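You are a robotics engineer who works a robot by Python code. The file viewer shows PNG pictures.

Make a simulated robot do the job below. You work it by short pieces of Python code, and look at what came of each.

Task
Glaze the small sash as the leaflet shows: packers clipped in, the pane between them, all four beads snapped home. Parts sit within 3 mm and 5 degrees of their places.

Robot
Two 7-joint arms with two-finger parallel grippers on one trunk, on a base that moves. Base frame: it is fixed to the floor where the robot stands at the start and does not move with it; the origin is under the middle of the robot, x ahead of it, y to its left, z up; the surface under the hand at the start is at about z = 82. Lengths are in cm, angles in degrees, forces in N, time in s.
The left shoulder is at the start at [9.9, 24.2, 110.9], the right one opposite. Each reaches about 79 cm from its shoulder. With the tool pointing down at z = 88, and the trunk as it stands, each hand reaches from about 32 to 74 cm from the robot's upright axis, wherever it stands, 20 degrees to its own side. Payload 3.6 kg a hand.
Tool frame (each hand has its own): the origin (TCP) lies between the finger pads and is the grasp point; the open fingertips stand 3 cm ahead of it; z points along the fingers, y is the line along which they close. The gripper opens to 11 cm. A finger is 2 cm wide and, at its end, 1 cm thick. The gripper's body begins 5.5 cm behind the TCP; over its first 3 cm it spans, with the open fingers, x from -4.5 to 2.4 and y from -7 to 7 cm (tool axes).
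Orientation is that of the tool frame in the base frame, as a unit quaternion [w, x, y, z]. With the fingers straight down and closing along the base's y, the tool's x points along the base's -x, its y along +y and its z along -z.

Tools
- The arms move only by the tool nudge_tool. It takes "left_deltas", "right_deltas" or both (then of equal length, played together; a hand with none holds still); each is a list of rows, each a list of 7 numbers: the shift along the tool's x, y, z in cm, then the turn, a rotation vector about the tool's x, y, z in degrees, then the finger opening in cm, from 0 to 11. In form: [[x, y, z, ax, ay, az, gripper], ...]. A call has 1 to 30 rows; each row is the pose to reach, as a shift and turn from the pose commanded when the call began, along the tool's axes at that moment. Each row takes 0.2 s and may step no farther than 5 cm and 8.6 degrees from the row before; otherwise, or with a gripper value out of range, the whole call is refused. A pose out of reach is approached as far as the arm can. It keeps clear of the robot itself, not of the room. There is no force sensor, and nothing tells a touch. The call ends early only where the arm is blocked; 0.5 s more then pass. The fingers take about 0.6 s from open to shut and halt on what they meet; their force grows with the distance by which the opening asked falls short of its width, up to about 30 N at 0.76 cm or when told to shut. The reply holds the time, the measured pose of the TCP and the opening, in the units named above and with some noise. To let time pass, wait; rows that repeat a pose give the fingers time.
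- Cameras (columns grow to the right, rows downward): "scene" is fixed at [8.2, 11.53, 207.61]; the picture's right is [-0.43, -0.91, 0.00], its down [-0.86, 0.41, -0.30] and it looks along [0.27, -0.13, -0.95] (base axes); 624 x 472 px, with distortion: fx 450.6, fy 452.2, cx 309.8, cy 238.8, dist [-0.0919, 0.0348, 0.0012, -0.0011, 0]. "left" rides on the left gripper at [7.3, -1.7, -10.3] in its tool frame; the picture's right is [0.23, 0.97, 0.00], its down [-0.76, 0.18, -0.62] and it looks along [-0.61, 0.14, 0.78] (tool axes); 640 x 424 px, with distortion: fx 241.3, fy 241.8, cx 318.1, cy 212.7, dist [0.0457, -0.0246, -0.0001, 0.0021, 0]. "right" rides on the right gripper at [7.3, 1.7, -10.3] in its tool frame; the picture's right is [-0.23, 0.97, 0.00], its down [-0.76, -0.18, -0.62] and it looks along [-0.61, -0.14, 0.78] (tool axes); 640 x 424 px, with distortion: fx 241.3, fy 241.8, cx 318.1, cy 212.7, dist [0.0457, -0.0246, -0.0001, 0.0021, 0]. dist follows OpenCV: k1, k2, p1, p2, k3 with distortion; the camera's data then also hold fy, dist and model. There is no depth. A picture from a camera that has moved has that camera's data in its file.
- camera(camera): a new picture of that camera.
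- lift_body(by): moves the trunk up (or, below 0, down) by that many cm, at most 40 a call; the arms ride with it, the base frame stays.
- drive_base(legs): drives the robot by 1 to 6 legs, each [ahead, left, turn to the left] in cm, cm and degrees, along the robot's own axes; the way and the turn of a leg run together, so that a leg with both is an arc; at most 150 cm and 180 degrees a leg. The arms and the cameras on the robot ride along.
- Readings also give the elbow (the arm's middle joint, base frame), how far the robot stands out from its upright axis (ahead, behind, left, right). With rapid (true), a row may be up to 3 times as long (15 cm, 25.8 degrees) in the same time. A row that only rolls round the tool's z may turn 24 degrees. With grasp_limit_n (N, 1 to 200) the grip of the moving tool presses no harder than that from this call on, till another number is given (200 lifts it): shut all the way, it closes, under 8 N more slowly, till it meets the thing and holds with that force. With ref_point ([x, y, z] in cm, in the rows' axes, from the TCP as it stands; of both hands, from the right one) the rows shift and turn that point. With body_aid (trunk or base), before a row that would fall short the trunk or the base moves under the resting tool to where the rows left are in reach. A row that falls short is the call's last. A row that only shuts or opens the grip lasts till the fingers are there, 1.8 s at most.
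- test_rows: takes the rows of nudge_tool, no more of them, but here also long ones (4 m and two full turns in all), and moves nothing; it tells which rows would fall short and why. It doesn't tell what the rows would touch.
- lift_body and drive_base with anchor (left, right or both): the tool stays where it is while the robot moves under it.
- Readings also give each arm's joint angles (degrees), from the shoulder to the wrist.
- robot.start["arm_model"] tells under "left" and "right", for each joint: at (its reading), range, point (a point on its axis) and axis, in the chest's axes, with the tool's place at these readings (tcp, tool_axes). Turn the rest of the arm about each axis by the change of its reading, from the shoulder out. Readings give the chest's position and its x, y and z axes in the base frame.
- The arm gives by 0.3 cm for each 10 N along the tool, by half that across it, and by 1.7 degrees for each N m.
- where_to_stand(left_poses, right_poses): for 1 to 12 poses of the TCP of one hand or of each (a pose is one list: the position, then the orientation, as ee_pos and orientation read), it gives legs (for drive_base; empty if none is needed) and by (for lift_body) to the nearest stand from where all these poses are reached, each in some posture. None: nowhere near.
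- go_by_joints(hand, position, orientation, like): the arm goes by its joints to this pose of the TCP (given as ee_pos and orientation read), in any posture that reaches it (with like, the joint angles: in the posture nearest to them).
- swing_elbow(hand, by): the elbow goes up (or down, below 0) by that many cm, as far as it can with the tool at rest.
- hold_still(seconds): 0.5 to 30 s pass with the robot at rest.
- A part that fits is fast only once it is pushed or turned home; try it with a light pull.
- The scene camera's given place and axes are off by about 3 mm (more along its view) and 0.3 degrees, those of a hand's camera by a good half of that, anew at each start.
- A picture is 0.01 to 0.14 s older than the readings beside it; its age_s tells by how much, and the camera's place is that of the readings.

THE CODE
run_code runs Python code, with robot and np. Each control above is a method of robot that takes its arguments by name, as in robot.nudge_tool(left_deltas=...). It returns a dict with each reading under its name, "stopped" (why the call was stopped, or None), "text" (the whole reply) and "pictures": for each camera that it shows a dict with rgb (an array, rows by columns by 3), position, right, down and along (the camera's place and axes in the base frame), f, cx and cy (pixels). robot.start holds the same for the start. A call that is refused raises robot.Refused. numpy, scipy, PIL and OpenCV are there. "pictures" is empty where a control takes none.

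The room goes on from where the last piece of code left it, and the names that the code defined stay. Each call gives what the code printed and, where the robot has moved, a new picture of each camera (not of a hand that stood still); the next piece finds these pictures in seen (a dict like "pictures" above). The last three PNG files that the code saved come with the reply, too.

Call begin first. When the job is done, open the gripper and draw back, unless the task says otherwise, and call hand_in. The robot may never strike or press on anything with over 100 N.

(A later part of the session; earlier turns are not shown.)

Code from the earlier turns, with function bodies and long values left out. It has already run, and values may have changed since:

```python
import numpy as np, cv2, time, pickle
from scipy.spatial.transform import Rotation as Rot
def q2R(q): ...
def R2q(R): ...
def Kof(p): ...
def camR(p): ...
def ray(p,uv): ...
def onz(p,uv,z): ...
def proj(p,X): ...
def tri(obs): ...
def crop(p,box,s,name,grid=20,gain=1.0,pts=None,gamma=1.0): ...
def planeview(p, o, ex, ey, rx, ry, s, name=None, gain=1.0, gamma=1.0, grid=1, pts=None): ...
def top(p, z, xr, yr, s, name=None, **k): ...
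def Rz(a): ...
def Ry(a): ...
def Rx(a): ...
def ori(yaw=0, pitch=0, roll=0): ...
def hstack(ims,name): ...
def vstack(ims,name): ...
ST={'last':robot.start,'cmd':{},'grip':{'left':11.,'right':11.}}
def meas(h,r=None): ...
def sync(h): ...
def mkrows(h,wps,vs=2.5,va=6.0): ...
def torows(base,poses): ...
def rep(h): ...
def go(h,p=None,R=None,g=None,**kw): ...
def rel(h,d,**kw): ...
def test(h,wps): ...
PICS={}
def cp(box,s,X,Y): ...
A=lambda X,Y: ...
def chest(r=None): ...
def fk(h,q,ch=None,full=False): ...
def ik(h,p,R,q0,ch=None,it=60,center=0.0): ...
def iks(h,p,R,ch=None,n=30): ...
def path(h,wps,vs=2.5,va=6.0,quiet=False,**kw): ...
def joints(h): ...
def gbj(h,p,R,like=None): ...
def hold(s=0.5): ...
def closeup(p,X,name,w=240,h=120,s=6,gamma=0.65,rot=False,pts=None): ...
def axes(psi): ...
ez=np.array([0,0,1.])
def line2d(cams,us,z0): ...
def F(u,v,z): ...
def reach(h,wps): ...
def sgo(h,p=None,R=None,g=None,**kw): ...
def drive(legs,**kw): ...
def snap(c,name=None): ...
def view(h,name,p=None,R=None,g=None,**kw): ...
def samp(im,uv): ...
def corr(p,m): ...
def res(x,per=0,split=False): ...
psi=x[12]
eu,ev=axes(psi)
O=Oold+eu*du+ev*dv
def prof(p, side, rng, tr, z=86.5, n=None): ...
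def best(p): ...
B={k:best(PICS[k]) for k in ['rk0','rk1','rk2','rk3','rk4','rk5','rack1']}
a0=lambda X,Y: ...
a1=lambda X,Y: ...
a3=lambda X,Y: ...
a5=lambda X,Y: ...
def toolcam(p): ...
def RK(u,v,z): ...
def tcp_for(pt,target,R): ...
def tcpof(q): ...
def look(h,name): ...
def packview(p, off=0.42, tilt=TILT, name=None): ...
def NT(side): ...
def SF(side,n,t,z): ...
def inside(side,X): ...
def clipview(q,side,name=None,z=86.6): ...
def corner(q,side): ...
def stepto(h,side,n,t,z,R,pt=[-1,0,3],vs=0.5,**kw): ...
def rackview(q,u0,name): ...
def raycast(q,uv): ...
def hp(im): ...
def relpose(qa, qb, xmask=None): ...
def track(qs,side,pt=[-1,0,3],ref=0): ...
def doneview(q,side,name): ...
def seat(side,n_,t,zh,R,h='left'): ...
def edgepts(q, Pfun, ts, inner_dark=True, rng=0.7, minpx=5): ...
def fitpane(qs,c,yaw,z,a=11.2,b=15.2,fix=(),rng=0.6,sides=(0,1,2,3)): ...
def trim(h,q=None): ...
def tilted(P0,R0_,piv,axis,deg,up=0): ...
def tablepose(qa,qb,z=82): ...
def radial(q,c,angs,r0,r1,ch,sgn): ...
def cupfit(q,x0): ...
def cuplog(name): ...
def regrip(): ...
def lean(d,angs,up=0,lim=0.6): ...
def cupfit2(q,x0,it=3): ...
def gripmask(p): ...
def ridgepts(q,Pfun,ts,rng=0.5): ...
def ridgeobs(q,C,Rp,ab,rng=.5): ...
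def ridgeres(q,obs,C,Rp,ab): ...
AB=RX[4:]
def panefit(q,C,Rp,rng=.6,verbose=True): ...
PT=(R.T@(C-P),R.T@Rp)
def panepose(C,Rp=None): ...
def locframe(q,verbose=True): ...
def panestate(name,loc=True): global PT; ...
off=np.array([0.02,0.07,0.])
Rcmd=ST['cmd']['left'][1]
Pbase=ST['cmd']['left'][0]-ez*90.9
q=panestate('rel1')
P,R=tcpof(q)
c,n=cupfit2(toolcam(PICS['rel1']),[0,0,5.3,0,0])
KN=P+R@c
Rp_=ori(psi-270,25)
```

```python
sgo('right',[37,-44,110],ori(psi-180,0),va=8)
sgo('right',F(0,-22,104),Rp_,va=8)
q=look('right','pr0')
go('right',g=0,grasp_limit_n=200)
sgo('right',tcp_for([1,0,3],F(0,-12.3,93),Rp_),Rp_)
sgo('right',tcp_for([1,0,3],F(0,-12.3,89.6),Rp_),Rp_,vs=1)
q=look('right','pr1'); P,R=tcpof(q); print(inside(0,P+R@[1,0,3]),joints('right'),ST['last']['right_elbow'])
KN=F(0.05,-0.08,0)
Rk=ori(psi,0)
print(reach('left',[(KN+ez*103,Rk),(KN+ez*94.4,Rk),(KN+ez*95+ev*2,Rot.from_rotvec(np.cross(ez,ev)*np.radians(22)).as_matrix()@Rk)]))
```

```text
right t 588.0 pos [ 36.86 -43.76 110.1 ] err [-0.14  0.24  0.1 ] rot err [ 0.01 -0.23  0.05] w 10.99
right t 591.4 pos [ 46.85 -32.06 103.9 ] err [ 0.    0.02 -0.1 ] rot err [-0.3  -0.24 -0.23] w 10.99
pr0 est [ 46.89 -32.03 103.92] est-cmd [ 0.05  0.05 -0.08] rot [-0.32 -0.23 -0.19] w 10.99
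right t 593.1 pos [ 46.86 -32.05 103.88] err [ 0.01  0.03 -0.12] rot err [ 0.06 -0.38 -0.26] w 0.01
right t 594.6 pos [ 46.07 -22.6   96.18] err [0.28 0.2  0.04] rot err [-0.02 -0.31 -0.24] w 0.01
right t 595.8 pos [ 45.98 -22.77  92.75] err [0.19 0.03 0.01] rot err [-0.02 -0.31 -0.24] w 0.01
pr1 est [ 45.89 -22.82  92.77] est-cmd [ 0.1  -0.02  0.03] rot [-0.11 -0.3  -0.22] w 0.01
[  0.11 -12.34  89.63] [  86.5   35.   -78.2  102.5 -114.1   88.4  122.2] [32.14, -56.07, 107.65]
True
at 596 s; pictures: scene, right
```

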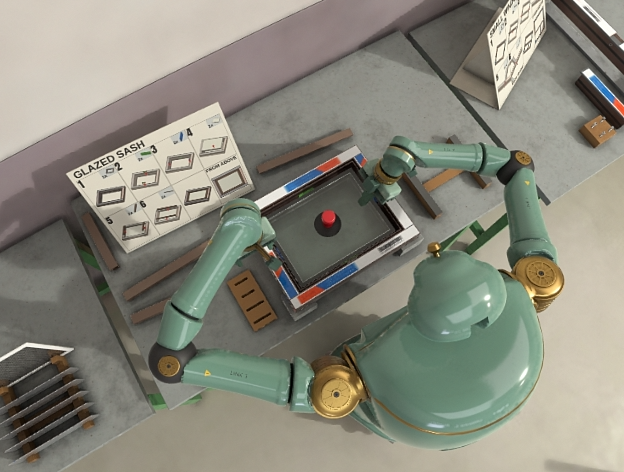

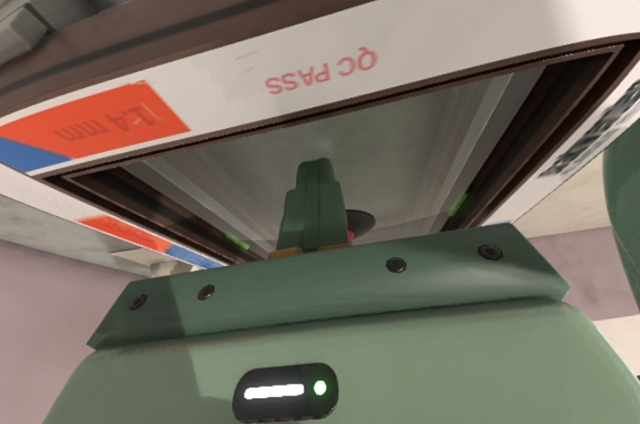

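```python
go('left',KN+ez*104,Rk,6.0)
go('left',KN+ez*94.5,Rk,vs=1.5)
def panenow(name,h='left',loc=True):
    hold(); q=best(snap(h,name))
    if loc: q=locframe(q,verbose=False)
    B[name]=q
    o=ridgeobs(q,O+ez*88.4,Rz(psi),AB,.6)
    r=ridgeres(q,o,O+ez*88.4,Rz(psi),AB)
    P,R=tcpof(q);pc,Rc=ST['cmd'][h]
    print(name,'tcp',inside(0,P),'err',(P-pc)@np.c_[eu,ev,ez],'rot',Rot.from_matrix(R@Rc.T).as_rotvec(degrees=True)@np.c_[eu,ev,ez],'pane edges',[(sd,len(a),round(float(np.median(a)),2)) for (sd,_),a in zip(o,r)],'| right err',(meas('right')[0]-ST['cmd']['right'][0])@np.c_[eu,ev,ez])
    return q
q=panenow('pk0'); c,n=cupfit2(toolcam(PICS['pk0']),[0,0,5.5,0,0])
for z in (89.1,88.8,88.4,88.0,87.7):
    go('right',tcp_for([1,0,3],F(0,-12.3,z),Rp_),Rp_,vs=.3)
q=panenow('pk1')
```

```text
left t 598.9 pos [ 44.1  -10.4  104.07] err [-0.32 -0.11  0.07] rot err [ 0.34  0.13 -0.3 ] w 6.03
left t 601.3 pos [ 44.41 -10.08  94.66] err [-0.01  0.21  0.16] rot err [ 0.22  0.13 -0.41] w 6.03
pk0 tcp [-0.    0.17 94.67] err [-0.05  0.25  0.17] rot [ 0.19  0.09 -0.35] pane edges [(1, 32, -0.02), (2, 6, 0.04), (3, 19, 0.01)] | right err [ 0.19 -0.    0.03]
cup in tool [-0.03 -0.3   5.66] axis [0.41 0.25] res 0.023
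right t 602.5 pos [ 45.92 -22.85  92.19] err [ 0.13 -0.05 -0.05] rot err [-0.02 -0.31 -0.24] w 0.01
right t 603.0 pos [ 45.97 -22.78  92.08] err [0.18 0.02 0.14] rot err [-0.02 -0.31 -0.24] w 0.01
right t 603.6 pos [ 45.97 -22.78  92.08] err [0.18 0.02 0.54] rot err [ 0.05 -0.4  -0.18] w 0.01
right t 604.2 pos [ 45.96 -22.79  92.08] err [0.17 0.01 0.94] rot err [ 0.22 -0.41 -0.1 ] w 0.01
right t 604.7 pos [ 45.95 -22.8   92.07] err [ 0.16 -0.    1.23] rot err [ 0.49 -0.65 -0.07] w 0.01
pk1 tcp [-0.15  0.17 94.7 ] err [-0.2   0.25  0.2 ] rot [ 0.27  0.01 -0.38] pane edges [(1, 32, -0.02), (2, 7, 0.05), (3, 12, 0.01)] | right err [ 0.15 -0.03  1.23]
at 605 s; pictures: scene, right, left
```

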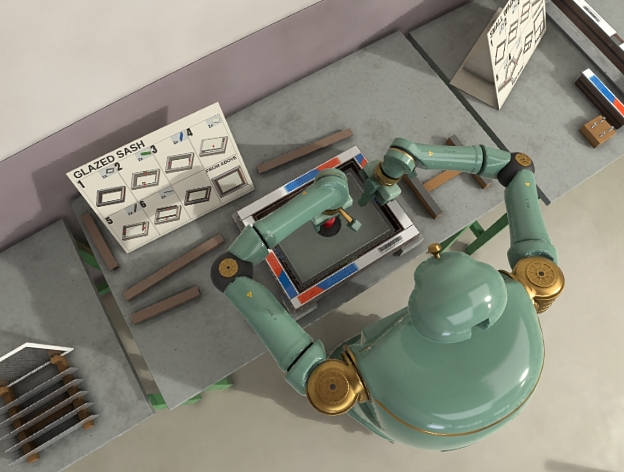

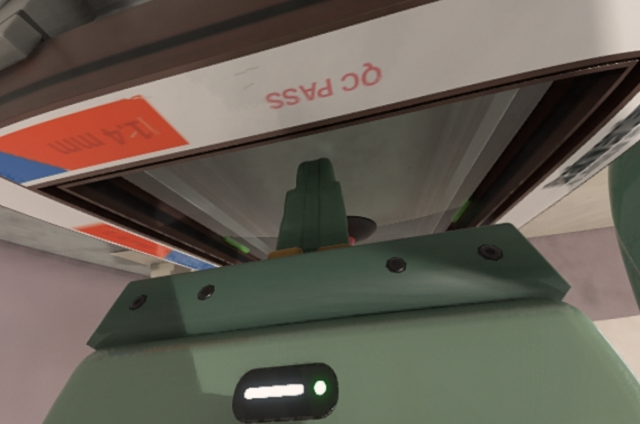

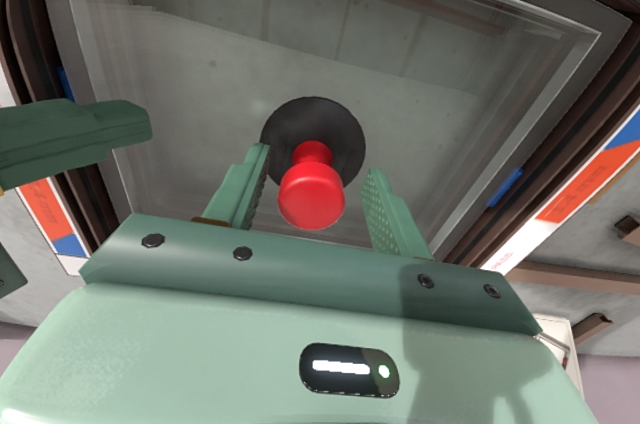

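```python
ST['cmd']['left']=tcpof(B['pk1'])
KN=F(0.0,-0.12,0)
go('left',KN+ez*94.45,Rk,vs=.5,quiet=True); q=panenow('pk2'); c,n=cupfit2(toolcam(PICS['pk2']),[0,0,5.5,0,0])
if abs(c[1])>0.08 or abs(c[0])>0.12:
    go('left',ST['cmd']['left'][0]+Rk@np.array([c[0],c[1],0]),Rk,quiet=True); q=panenow('pk2'); c,n=cupfit2(toolcam(PICS['pk2']),[0,0,5.5,0,0])
go('left',g=4.0,quiet=True); go('left',g=0,quiet=True); q=panenow('pk3')
P0,R0c=ST['cmd']['left']; e0=tcpof(q)[0]-P0
piv=P0*[1,1,0]+ev*3.75+ez*88.95; ax=np.cross(ez,ev)
for a in (4,8,11,14):
    P,R=tilted(P0,R0c,piv,ax,a,0.0); go('left',P,R,va=1,vs=.3,quiet=True)
    go('right',tcp_for([1,0,3],F(0,-12.3-0.015*a,87.7),Rp_),Rp_,vs=.3,quiet=True)
    q=panenow('pl%d'%a)
```

```text
pk2 tcp [ 0.09 -0.2  94.41] err [ 0.09 -0.08 -0.04] rot [-0.2   0.29  0.21] pane edges [(1, 33, -0.03), (2, 7, 0.08), (3, 18, 0.01)] | right err [ 0.15 -0.03  1.23]
cup in tool [0.07 0.08 5.41] axis [ 0.44 -0.28] res 0.041
pk2 tcp [-0.01 -0.19 94.44] err [ 0.06 -0.15 -0.01] rot [-0.18  0.24  0.19] pane edges [(1, 32, -0.03), (2, 8, 0.11), (3, 13, 0.02)] | right err [ 0.15 -0.03  1.23]
cup in tool [-0.    0.06  5.46] axis [ 0.24 -0.26] res 0.047
pk3 tcp [ 0.08 -0.14 94.49] err [ 0.15 -0.11  0.04] rot [-0.23 -0.01  0.21] pane edges [(1, 32, -0.04), (2, 7, 0.03), (3, 15, 0.04)] | right err [ 0.15 -0.04  1.23]
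pl4 tcp [ 0.16  0.14 94.65] err [ 0.23 -0.21 -0.05] rot [ 0.56 -0.28  0.15] pane edges [(1, 33, -0.04), (2, 6, -0.06), (3, 11, 0.04)] | right err [0.15 0.02 1.23]
pl8 tcp [ 0.05  0.41 94.78] err [ 0.12 -0.35 -0.14] rot [ 0.23 -0.05  0.41] pane edges [(1, 31, -0.02), (2, 8, 0.06), (3, 10, 0.02)] | right err [0.17 0.07 1.23]
pl11 tcp [-0.    0.62 94.89] err [ 0.07 -0.46 -0.17] rot [-0.26 -0.11  0.56] pane edges [(1, 29, 0.08), (2, 7, 0.11), (3, 12, -0.1)] | right err [0.14 0.21 1.23]
pl14 tcp [-0.12  0.77 95.07] err [-0.05 -0.64 -0.13] rot [-0.13 -0.07  0.44] pane edges [(1, 28, 0.08), (2, 7, 0.2), (3, 8, -0.1)] | right err [0.08 0.3  1.27]
at 617 s; pictures: scene, left
```

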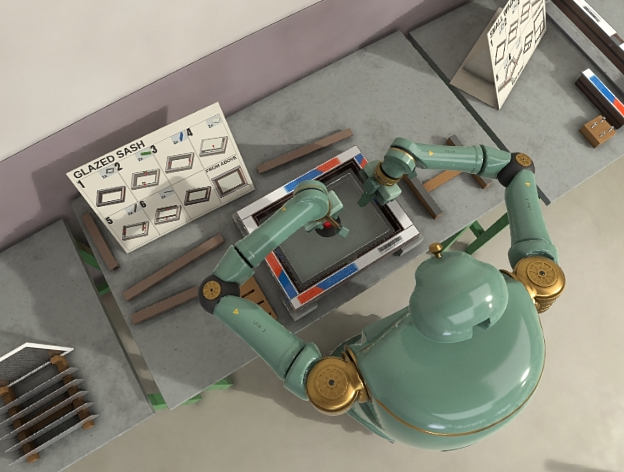

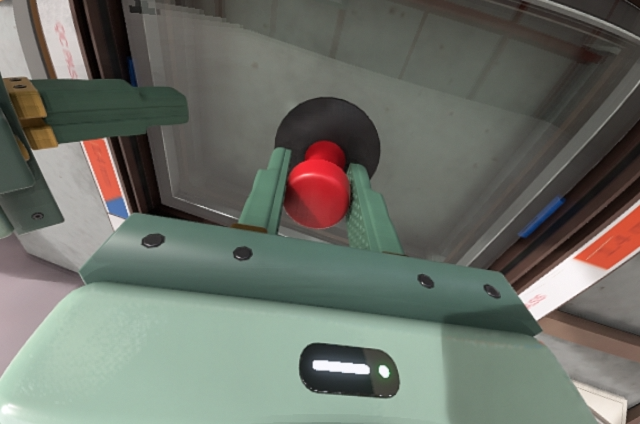

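```python
go('right',tcp_for([1,0,3],F(0,-12.3-0.33,87.35),Rp_),Rp_,vs=.2,quiet=True)
q=panenow('pl14b')
for a in (15.5,17,18.5,20,21.5):
    P,R=tilted(P0,R0c,piv,ax,a,0.0); go('left',P,R,va=.75,vs=.3,quiet=True)
    q=panenow('pl%g'%a)
    if (tcpof(q)[0]-P)@ev>-0.35: print('released'); break
```

```text
pl14b tcp [-0.16  0.78 95.12] err [-0.09 -0.62 -0.07] rot [-0.17 -0.07  0.4 ] pane edges [(1, 28, 0.08), (2, 8, 0.19), (3, 9, -0.1)] | right err [0.06 0.4  1.61]
pl15.5 tcp [-0.06  0.84 95.18] err [ 0.01 -0.73 -0.08] rot [0.16 0.02 0.53] pane edges [(1, 27, 0.08), (2, 6, 0.1), (3, 10, -0.09)] | right err [0.06 0.4  1.61]
pl17 tcp [-0.08  0.96 95.27] err [-0.01 -0.77 -0.03] rot [-0.07  0.33  0.3 ] pane edges [(1, 26, 0.09), (2, 7, 0.14), (3, 10, -0.09)] | right err [0.06 0.4  1.61]
pl18.5 tcp [-0.01  1.64 95.31] err [ 0.06 -0.26 -0.05] rot [-0.16 -0.17  0.28] pane edges [(1, 26, 0.09), (2, 4, 0.14), (3, 6, -0.1)] | right err [0.06 0.41 1.62]
released
at 622 s; pictures: scene, left
```

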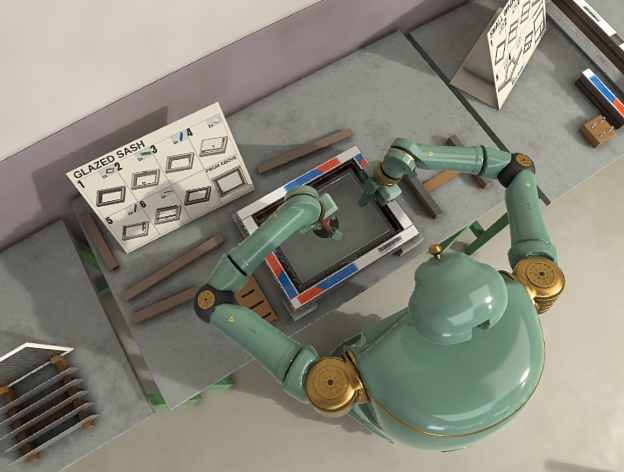

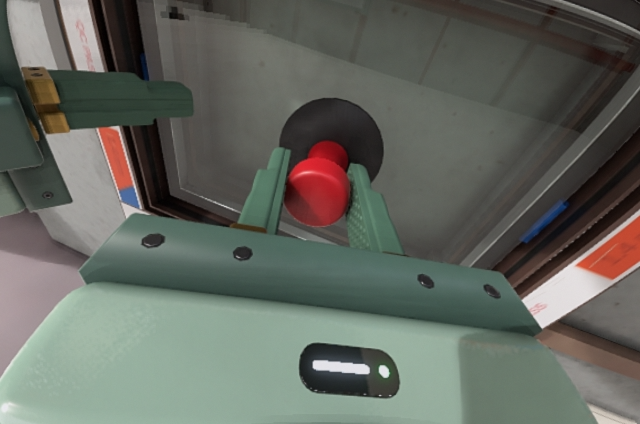

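```python
rel('left',[0,0,1.0],vs=.3); q=panenow('pl_up')
assert (tcpof(q)[0]-ST['cmd']['left'][0])[2]>-0.3
rel('left',[0,0,6],vs=1)
go('right',tcp_for([1,0,3],F(0,-12.25,87.9),Rp_),Rp_,vs=.2)
go('right',tcp_for([1,0,3],F(0,-12.25,89.5),Rp_),Rp_,vs=.4)
go('right',tcp_for([1,0,3],F(0,-14,98),Rp_),Rp_)
go('right',F(-2,-28,106),Rp_)
go('left',F(0,4,106),Rk)
q=look('left','cupUp2'); CT,CN=cupfit2(toolcam(PICS['cupUp2']),[0,0.9,5.6,0,-0.16])
q=locframe(q); C,Rp=panefit(q,O+ez*88.4,Rz(psi)); print('pane',inside(0,C),Rot.from_matrix(Rp@Rz(-psi)).as_rotvec(degrees=True))
planeview(q,O+ez*88.9,-ev,-eu,(-21,21),(-17,17),33,'a.png',grid=2,gamma=.7)
```

```text
left t 623.6 pos [44.28 -8.58 96.23] err [ 0.2  -0.24 -0.13] rot err [-0.28 -0.21  0.17] w 3.54
pl_up tcp [ 0.05  1.55 96.27] err [ 0.12 -0.35 -0.09] rot [-0.26 -0.19  0.3 ] pane edges [(1, 29, 0.08), (2, 5, 0.09), (3, 5, -0.09)] | right err [0.06 0.41 1.62]
left t 625.7 pos [ 44.29  -8.46 102.35] err [ 0.21 -0.12 -0.01] rot err [-0.28 -0.21  0.17] w 3.54
right t 626.7 pos [ 45.85 -22.69  92.11] err [0.06 0.06 1.07] rot err [ 0.48 -0.79 -0.19] w 0.01
right t 628.0 pos [ 45.87 -22.64  92.64] err [ 0.08  0.11 -0.  ] rot err [-0.12 -0.25 -0.15] w 0.01
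right t 629.3 pos [ 46.03 -24.52 101.18] err [ 0.04 -0.03  0.04] rot err [-0.12 -0.25 -0.15] w 0.01
right t 631.0 pos [ 45.64 -38.14 106.17] err [0.1  0.12 0.17] rot err [ 0.04 -0.24 -0.15] w 0.01
left t 632.9 pos [ 44.1   -6.39 105.91] err [ 0.19 -0.15 -0.09] rot err [-0.57 -0.15  0.28] w 3.54
cupUp2 est [ 44.05  -6.44 105.93] est-cmd [ 0.14 -0.2  -0.07] rot [-0.63 -0.18  0.27] w 3.54
cup in tool [0.01 0.88 5.63] axis [  2.03 -10.48] res 0.071
  loc [ 0.01 -0.04  0.09  0.    0.02 -0.01] [(1, 37, 0.0), (3, 40, -0.0)]
  n [(1, 24), (3, 26)] res 0.013
pane [ 0.02  0.96 88.32] [-7.1  -0.67 -0.1 ]
at 633 s; pictures: scene, right, left, a.png
```

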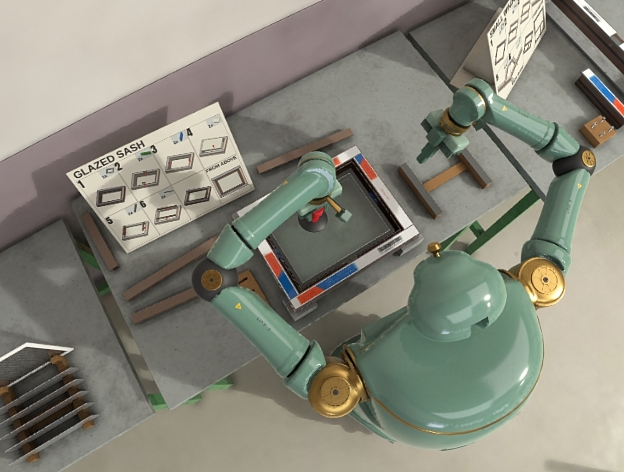

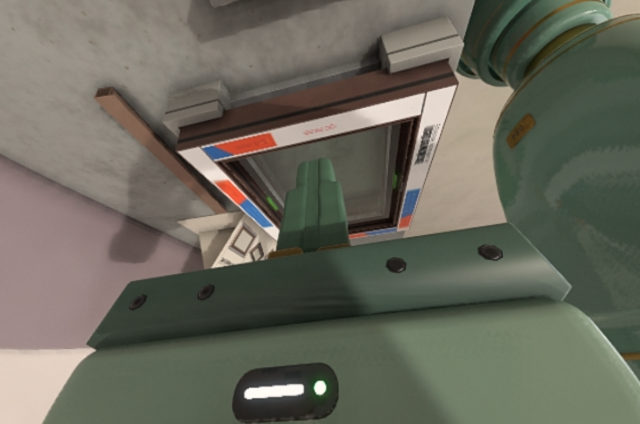

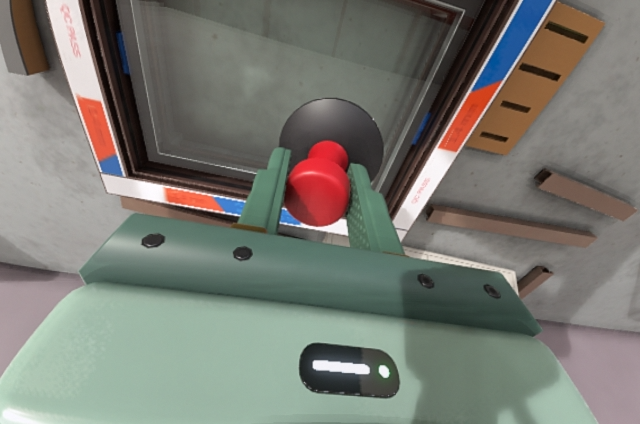

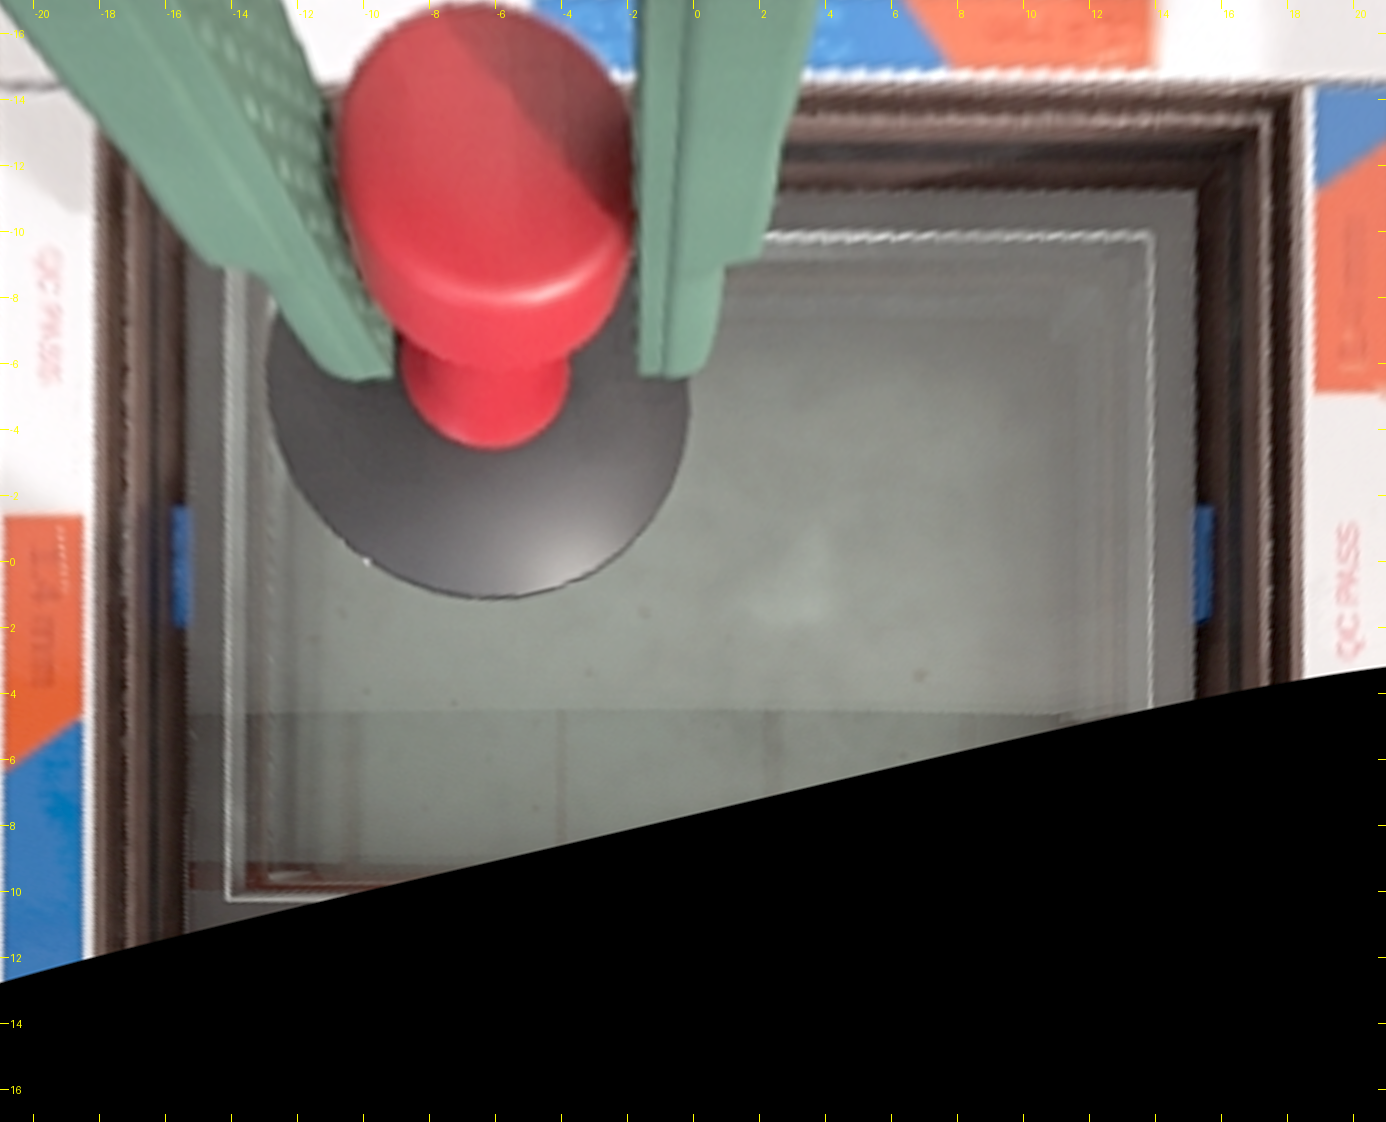

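```python
import inspect
print(meas('left'), meas('right'))
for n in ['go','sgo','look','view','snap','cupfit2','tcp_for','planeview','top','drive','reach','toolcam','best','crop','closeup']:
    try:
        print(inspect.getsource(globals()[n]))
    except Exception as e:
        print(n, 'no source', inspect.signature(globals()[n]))
p=snap('scene','sc0'); q=snap('left','l0')
from PIL import Image
Image.fromarray(p['rgb']).resize((1248,944),Image.LANCZOS).save('a.png')
Image.fromarray(q['rgb']).resize((1280,848),Image.LANCZOS).save('b.png')
```

```text
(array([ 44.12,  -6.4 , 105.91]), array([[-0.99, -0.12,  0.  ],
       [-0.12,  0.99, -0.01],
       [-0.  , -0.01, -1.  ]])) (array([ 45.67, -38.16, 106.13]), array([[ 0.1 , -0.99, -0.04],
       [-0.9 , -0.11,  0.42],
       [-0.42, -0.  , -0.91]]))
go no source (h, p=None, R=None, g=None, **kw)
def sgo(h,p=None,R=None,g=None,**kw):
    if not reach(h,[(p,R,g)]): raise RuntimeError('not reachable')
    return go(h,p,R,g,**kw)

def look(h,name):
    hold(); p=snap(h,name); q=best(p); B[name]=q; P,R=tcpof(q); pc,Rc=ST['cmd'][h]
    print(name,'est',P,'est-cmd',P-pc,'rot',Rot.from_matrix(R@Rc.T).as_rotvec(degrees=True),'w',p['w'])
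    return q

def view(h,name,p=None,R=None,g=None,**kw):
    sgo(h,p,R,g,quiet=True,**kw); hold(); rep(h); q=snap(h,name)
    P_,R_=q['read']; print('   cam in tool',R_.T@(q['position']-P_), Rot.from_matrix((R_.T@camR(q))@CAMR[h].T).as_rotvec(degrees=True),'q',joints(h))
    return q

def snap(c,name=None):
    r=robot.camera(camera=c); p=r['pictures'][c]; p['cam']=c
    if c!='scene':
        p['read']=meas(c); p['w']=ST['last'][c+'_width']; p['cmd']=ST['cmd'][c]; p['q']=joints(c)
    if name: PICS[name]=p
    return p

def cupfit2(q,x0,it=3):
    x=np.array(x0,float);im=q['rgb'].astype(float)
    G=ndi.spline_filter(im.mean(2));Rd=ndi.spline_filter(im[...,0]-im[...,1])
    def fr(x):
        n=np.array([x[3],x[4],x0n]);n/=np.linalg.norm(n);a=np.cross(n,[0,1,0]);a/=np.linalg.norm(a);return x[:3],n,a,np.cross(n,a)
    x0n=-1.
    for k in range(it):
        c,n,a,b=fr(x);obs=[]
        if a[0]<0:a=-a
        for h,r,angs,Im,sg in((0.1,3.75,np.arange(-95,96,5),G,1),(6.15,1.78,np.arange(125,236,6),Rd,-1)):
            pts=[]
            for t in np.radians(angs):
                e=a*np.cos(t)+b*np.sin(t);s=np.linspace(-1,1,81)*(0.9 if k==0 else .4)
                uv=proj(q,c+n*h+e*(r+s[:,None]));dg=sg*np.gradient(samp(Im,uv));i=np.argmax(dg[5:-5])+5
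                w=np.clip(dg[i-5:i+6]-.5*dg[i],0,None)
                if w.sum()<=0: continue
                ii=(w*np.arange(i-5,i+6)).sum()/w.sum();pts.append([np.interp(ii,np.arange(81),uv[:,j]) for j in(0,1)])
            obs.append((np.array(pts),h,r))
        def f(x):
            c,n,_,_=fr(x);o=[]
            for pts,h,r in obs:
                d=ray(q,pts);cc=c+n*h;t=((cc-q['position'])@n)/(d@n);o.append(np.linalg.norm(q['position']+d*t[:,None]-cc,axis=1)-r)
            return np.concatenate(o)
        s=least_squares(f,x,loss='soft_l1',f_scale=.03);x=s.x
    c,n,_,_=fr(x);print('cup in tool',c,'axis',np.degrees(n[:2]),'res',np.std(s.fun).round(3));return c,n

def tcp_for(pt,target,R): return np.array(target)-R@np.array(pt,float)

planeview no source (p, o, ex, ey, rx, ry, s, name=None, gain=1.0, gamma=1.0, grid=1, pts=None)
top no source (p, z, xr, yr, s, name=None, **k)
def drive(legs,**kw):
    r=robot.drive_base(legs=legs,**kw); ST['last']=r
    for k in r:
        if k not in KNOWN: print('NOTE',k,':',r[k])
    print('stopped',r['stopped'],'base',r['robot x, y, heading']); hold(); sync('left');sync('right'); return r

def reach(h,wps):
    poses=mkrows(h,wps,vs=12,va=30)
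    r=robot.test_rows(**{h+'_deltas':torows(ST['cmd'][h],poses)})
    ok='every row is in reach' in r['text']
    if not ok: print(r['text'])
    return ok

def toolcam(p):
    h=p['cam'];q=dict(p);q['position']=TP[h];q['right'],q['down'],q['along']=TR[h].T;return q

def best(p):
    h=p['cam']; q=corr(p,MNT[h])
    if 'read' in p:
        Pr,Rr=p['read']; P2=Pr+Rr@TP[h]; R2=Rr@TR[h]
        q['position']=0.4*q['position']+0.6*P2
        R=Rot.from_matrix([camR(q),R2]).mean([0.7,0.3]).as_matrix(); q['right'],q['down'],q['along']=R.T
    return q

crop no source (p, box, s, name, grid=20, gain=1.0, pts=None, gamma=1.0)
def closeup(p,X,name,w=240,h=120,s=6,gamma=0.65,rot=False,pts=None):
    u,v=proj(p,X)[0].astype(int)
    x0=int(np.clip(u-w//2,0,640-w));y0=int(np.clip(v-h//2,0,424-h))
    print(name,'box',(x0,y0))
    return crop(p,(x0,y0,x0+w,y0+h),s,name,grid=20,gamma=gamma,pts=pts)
at 633 s; pictures: a.png, b.png
```

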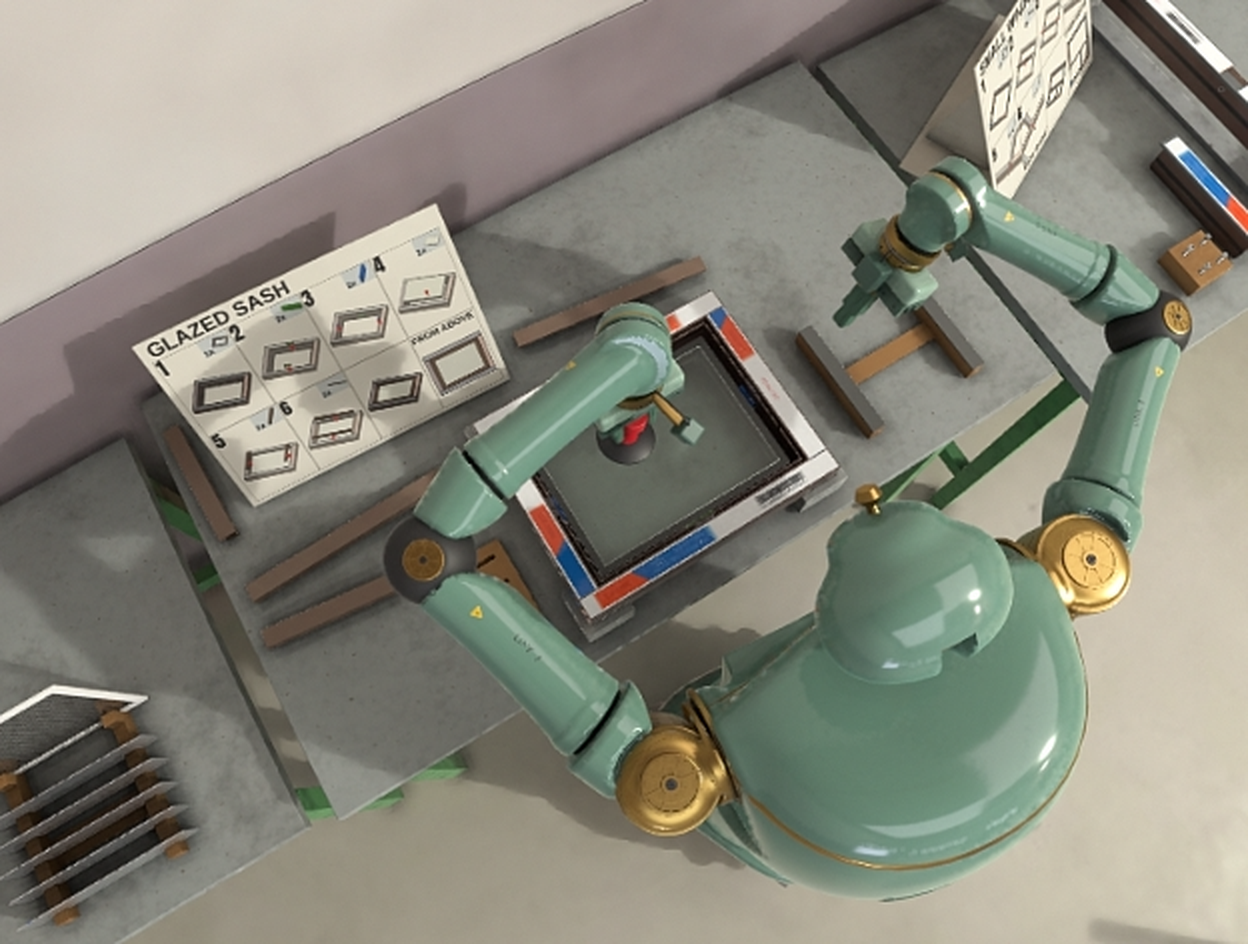

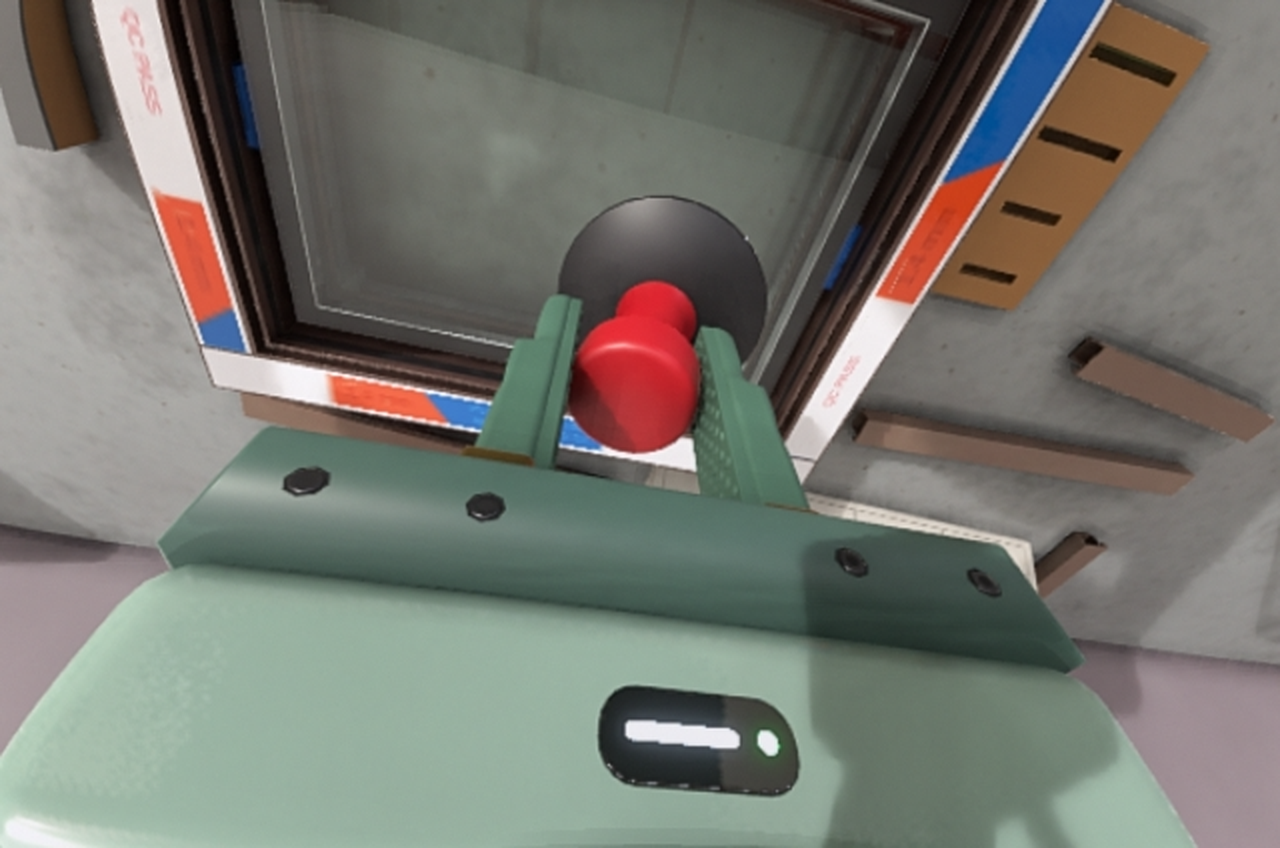

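```python
drive([[0,10,0]])
CT,CN=cupfit2(toolcam(snap('left')),[0,0.9,5.6,0,-0.16])
v=np.cross(CN,[0,0,-1.]); Rlev=Rot.from_rotvec(v/np.linalg.norm(v)*np.arccos(-CN[2])).as_matrix()
Rc_=ori(psi-36,0)
Rcup=Rc_@Rlev
print('axis world',Rcup@CN)
home=np.array([26.8,37.54,82.06])
p1=tcp_for(CT,home+[0,0,16],Rcup); p2=tcp_for(CT,home,Rcup)
print(p1,p2,reach('left',[(p1,Rcup,0),(p2,Rcup,0)]))
```

```text
stopped None base [-2.86, -6.12, -0.2]
cup in tool [-0.    0.89  5.75] axis [  1.29 -10.  ] res 0.051
axis world [-0. -0.  1.]
[ 26.98  37.59 103.87] [26.98 37.59 87.87] True
at 636 s; pictures: scene, right, left
```

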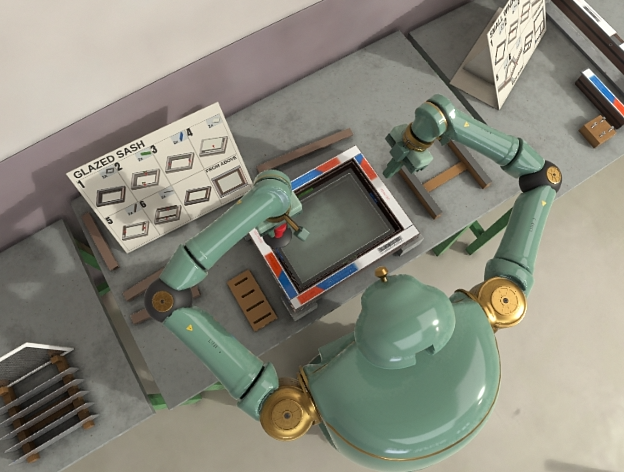

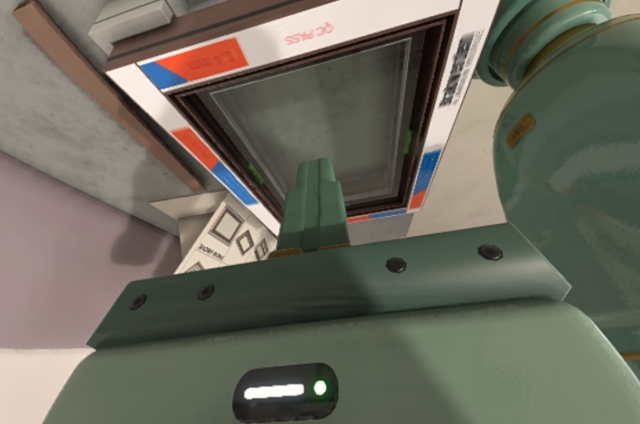

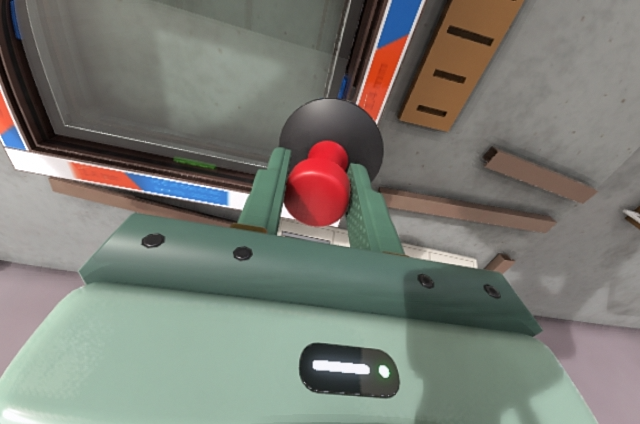

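```python
sgo('left',p1+[0,0,2],Rcup,0)
sgo('left',p2+[0,0,1.5],Rcup,0,vs=2)
q=look('left','cupback')
c,n=cupfit2(toolcam(PICS['cupback']),[0,0.9,5.7,0,-0.17])
P,R=tcpof(q); print('cup world',P+R@c,'axis',R@n)
```

```text
left hand would fall short: row 4 (row 4: joint 5 at its end (1 is at the shoulder); short by 6.9 cm and 7.0 degrees; another posture of the arm reaches the last pose; with body_aid the robot looks for a place from which the rows are in reach)
Traceback (most recent call last):
  File "code99", line 1, in <module>
    sgo('left',p1+[0,0,2],Rcup,0)
    ~~~^^^^^^^^^^^^^^^^^^^^^^^^^^
  File "code18", line 10, in sgo
    if not reach(h,[(p,R,g)]): raise RuntimeError('not reachable')
                               ^^^^^^^^^^^^^^^^^^^^^^^^^^^^^^^^^^^
RuntimeError: not reachable
at 636 s; pictures: scene
```

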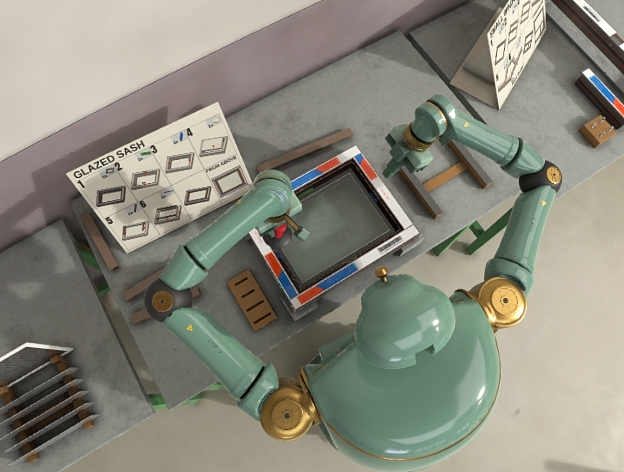

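```python
print(joints('left'), ST['cmd']['left'][0])
mid=np.array([38,24,101.])
wps=[(mid,Rc_,0),(p1+[0,0,-6],Rcup,0),(p2+[0,0,1.5],Rcup,0)]
wps=[(np.array([42,17,105.]),ori(psi-10,0),0),(np.array([34,32,99.]),Rc_,0),(p2+[0,0,6],Rcup,0),(p2+[0,0,1.5],Rcup,0)]
print(reach('left',wps))
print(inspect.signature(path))
```

```text
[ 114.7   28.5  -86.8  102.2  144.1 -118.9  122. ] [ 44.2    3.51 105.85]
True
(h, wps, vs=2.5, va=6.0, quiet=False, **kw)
at 636 s; pictures: scene
```

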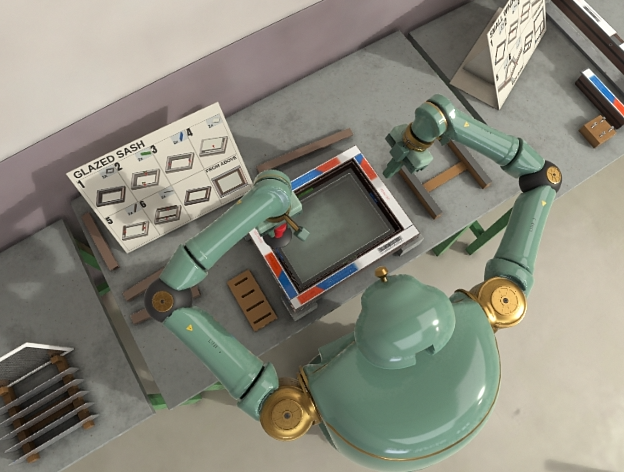

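```python
path('left',wps)
q=look('left','cupback')
c,n=cupfit2(toolcam(PICS['cupback']),[0,0.9,5.7,0,-0.17])
P,R=tcpof(q); print('cup world',P+R@c,'axis',R@n, joints('left'))
```

```text
left t 641.0 pos [27.03 37.5  89.63] err [ 0.05 -0.09  0.26] rot err [-0.03 -0.02 -0.03] w 3.52
cupback est [26.98 37.51 89.62] est-cmd [ 0.01 -0.08  0.25] rot [ 0.09 -0.06  0.09] w 3.52
cup in tool [-0.02  0.88  5.76] axis [  1.07 -10.07] res 0.016
cup world [26.82 37.46 83.8 ] axis [ 0. -0.  1.] [ 90.5 101.9 -93.7 126.1 122.4 -95.7  22.6]
at 642 s; pictures: scene, left
```

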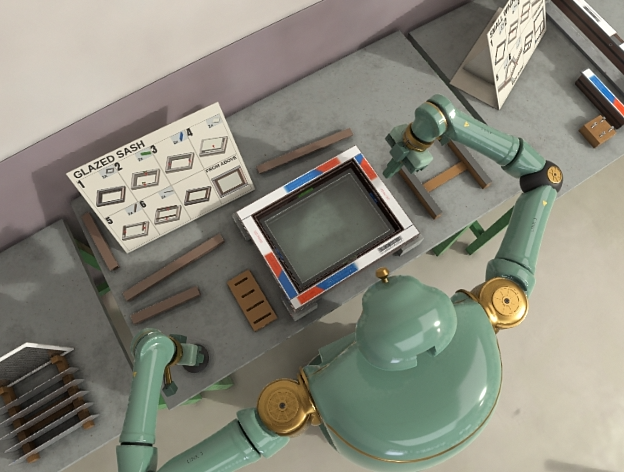

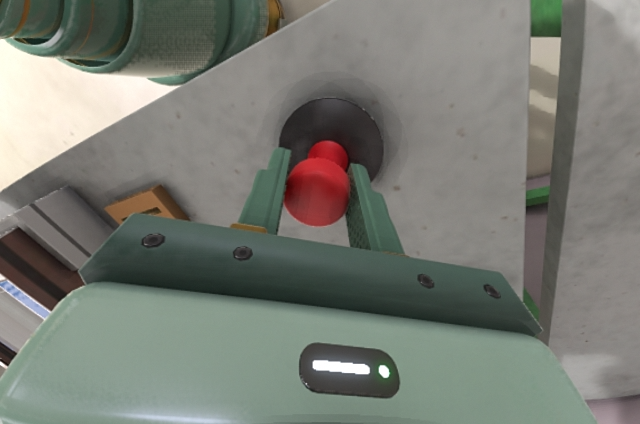

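```python
pc=ST['cmd']['left'][0].copy()
for dz in (1.2,1.5,1.7,1.85):
    go('left',pc-[0,0,dz],Rcup,0,vs=0.5); hold(); 
    P,R=meas('left'); print(dz,'cup',P+R@c)
```

```text
left t 642.5 pos [26.98 37.5  88.45] err [ 0.   -0.09  0.28] rot err [ 0.1  -0.03  0.21] w 3.52
1.2 cup [26.82 37.44 82.64]
left t 644.1 pos [26.96 37.61 88.04] err [-0.02  0.02  0.17] rot err [ 0.08 -0.05 -0.04] w 3.52
1.5 cup [26.78 37.57 82.22]
left t 645.1 pos [27.02 37.44 88.  ] err [ 0.04 -0.15  0.33] rot err [ 0.07 -0.15  0.11] w 3.52
1.7 cup [26.87 37.4  82.19]
left t 646.0 pos [27.03 37.44 88.  ] err [ 0.05 -0.15  0.48] rot err [ 0.18 -0.18  0.11] w 3.52
1.85 cup [26.87 37.41 82.18]
at 647 s; pictures: scene, left
```

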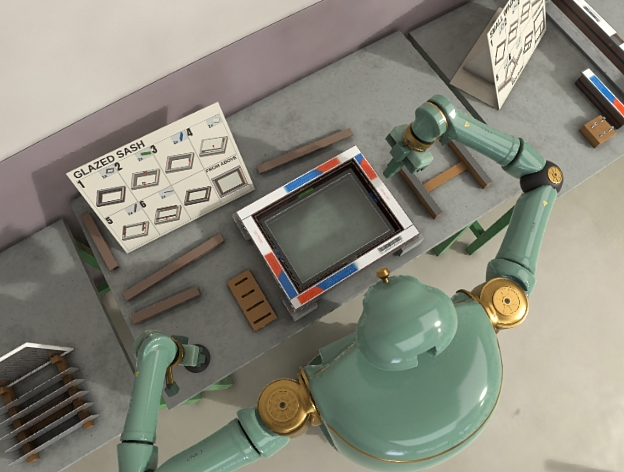

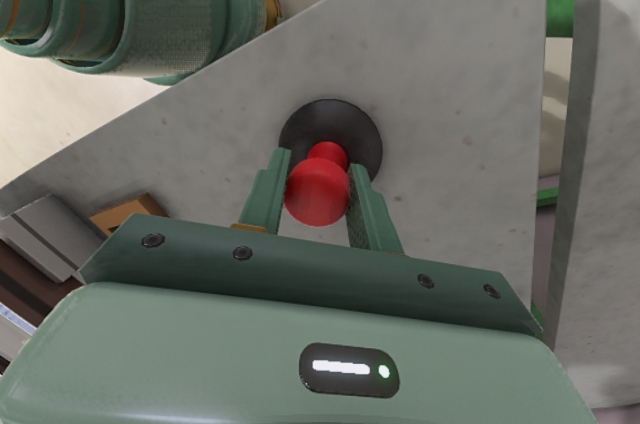

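```python
go('left',pc-[0,0,1.6],Rcup,0,vs=0.5)
go('left',pc-[0,0,1.6],Rcup,8); hold()
go('left',pc+[0,0,6],Rcup,8,vs=1.5)
sgo('left',np.array([34,32,99.]),Rc_,8)
print(joints('left'))
```

```text
left t 646.9 pos [27.03 37.45 88.  ] err [ 0.05 -0.14  0.23] rot err [ 0.21 -0.07  0.1 ] w 3.52
left t 647.7 pos [26.94 37.72 87.84] err [-0.04  0.13  0.07] rot err [0.02 0.11 0.21] w 8.04
left t 649.8 pos [26.98 37.58 95.52] err [ 0.   -0.01  0.15] rot err [-0.13  0.02  0.08] w 8.04
left t 651.1 pos [33.89 31.72 99.08] err [-0.11 -0.28  0.08] rot err [-0.11  0.03  0.33] w 8.04
[  90.6   85.6  -71.6  128.   135.4 -119.7   54.3]
at 651 s; pictures: scene, left
```

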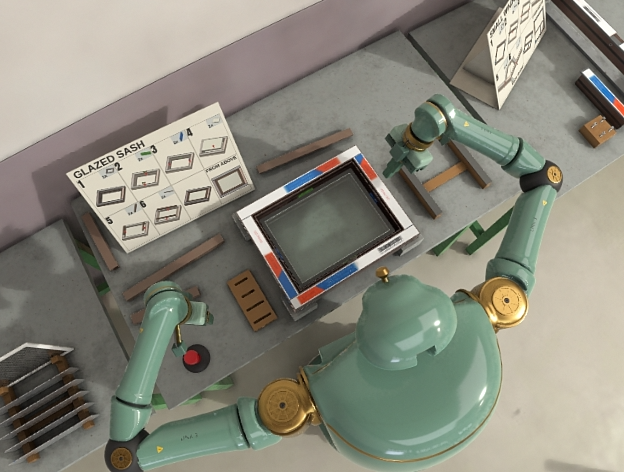

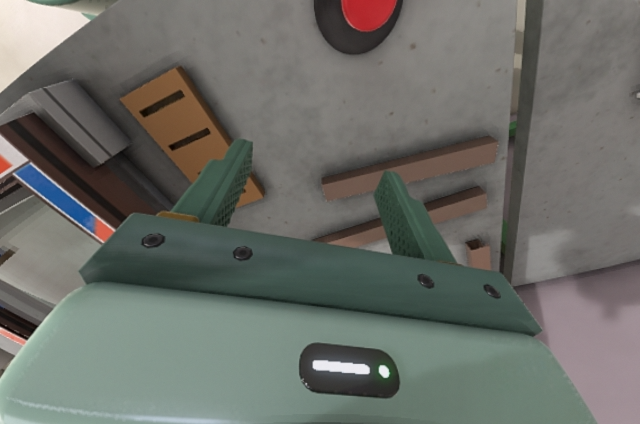

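```python
Rv=ori(65,20)
wps=[(np.array([40,28,97.]),ori(15,10),8),(np.array([42,29,91.]),Rv,9)]
if reach('left',wps): path('left',wps)
q=look('left','bA1'); print(q['position'])
closeup(q,np.array([42.5,30,83]),'a.png',w=200,h=140,s=6)
Image.fromarray(q['rgb']).resize((1280,848),Image.LANCZOS).save('b.png')
```

```text
left t 654.9 pos [41.96 28.81 91.08] err [-0.04 -0.19  0.08] rot err [-0.15 -0.03 -0.06] w 8.9
bA1 est [41.94 28.83 91.01] est-cmd [-0.06 -0.17  0.01] rot [-0.23 -0.03 -0.16] w 8.9
[39.04 18.73 98.48]
a.png box (221, 50)
at 655 s; pictures: scene, left, a.png, b.png
```

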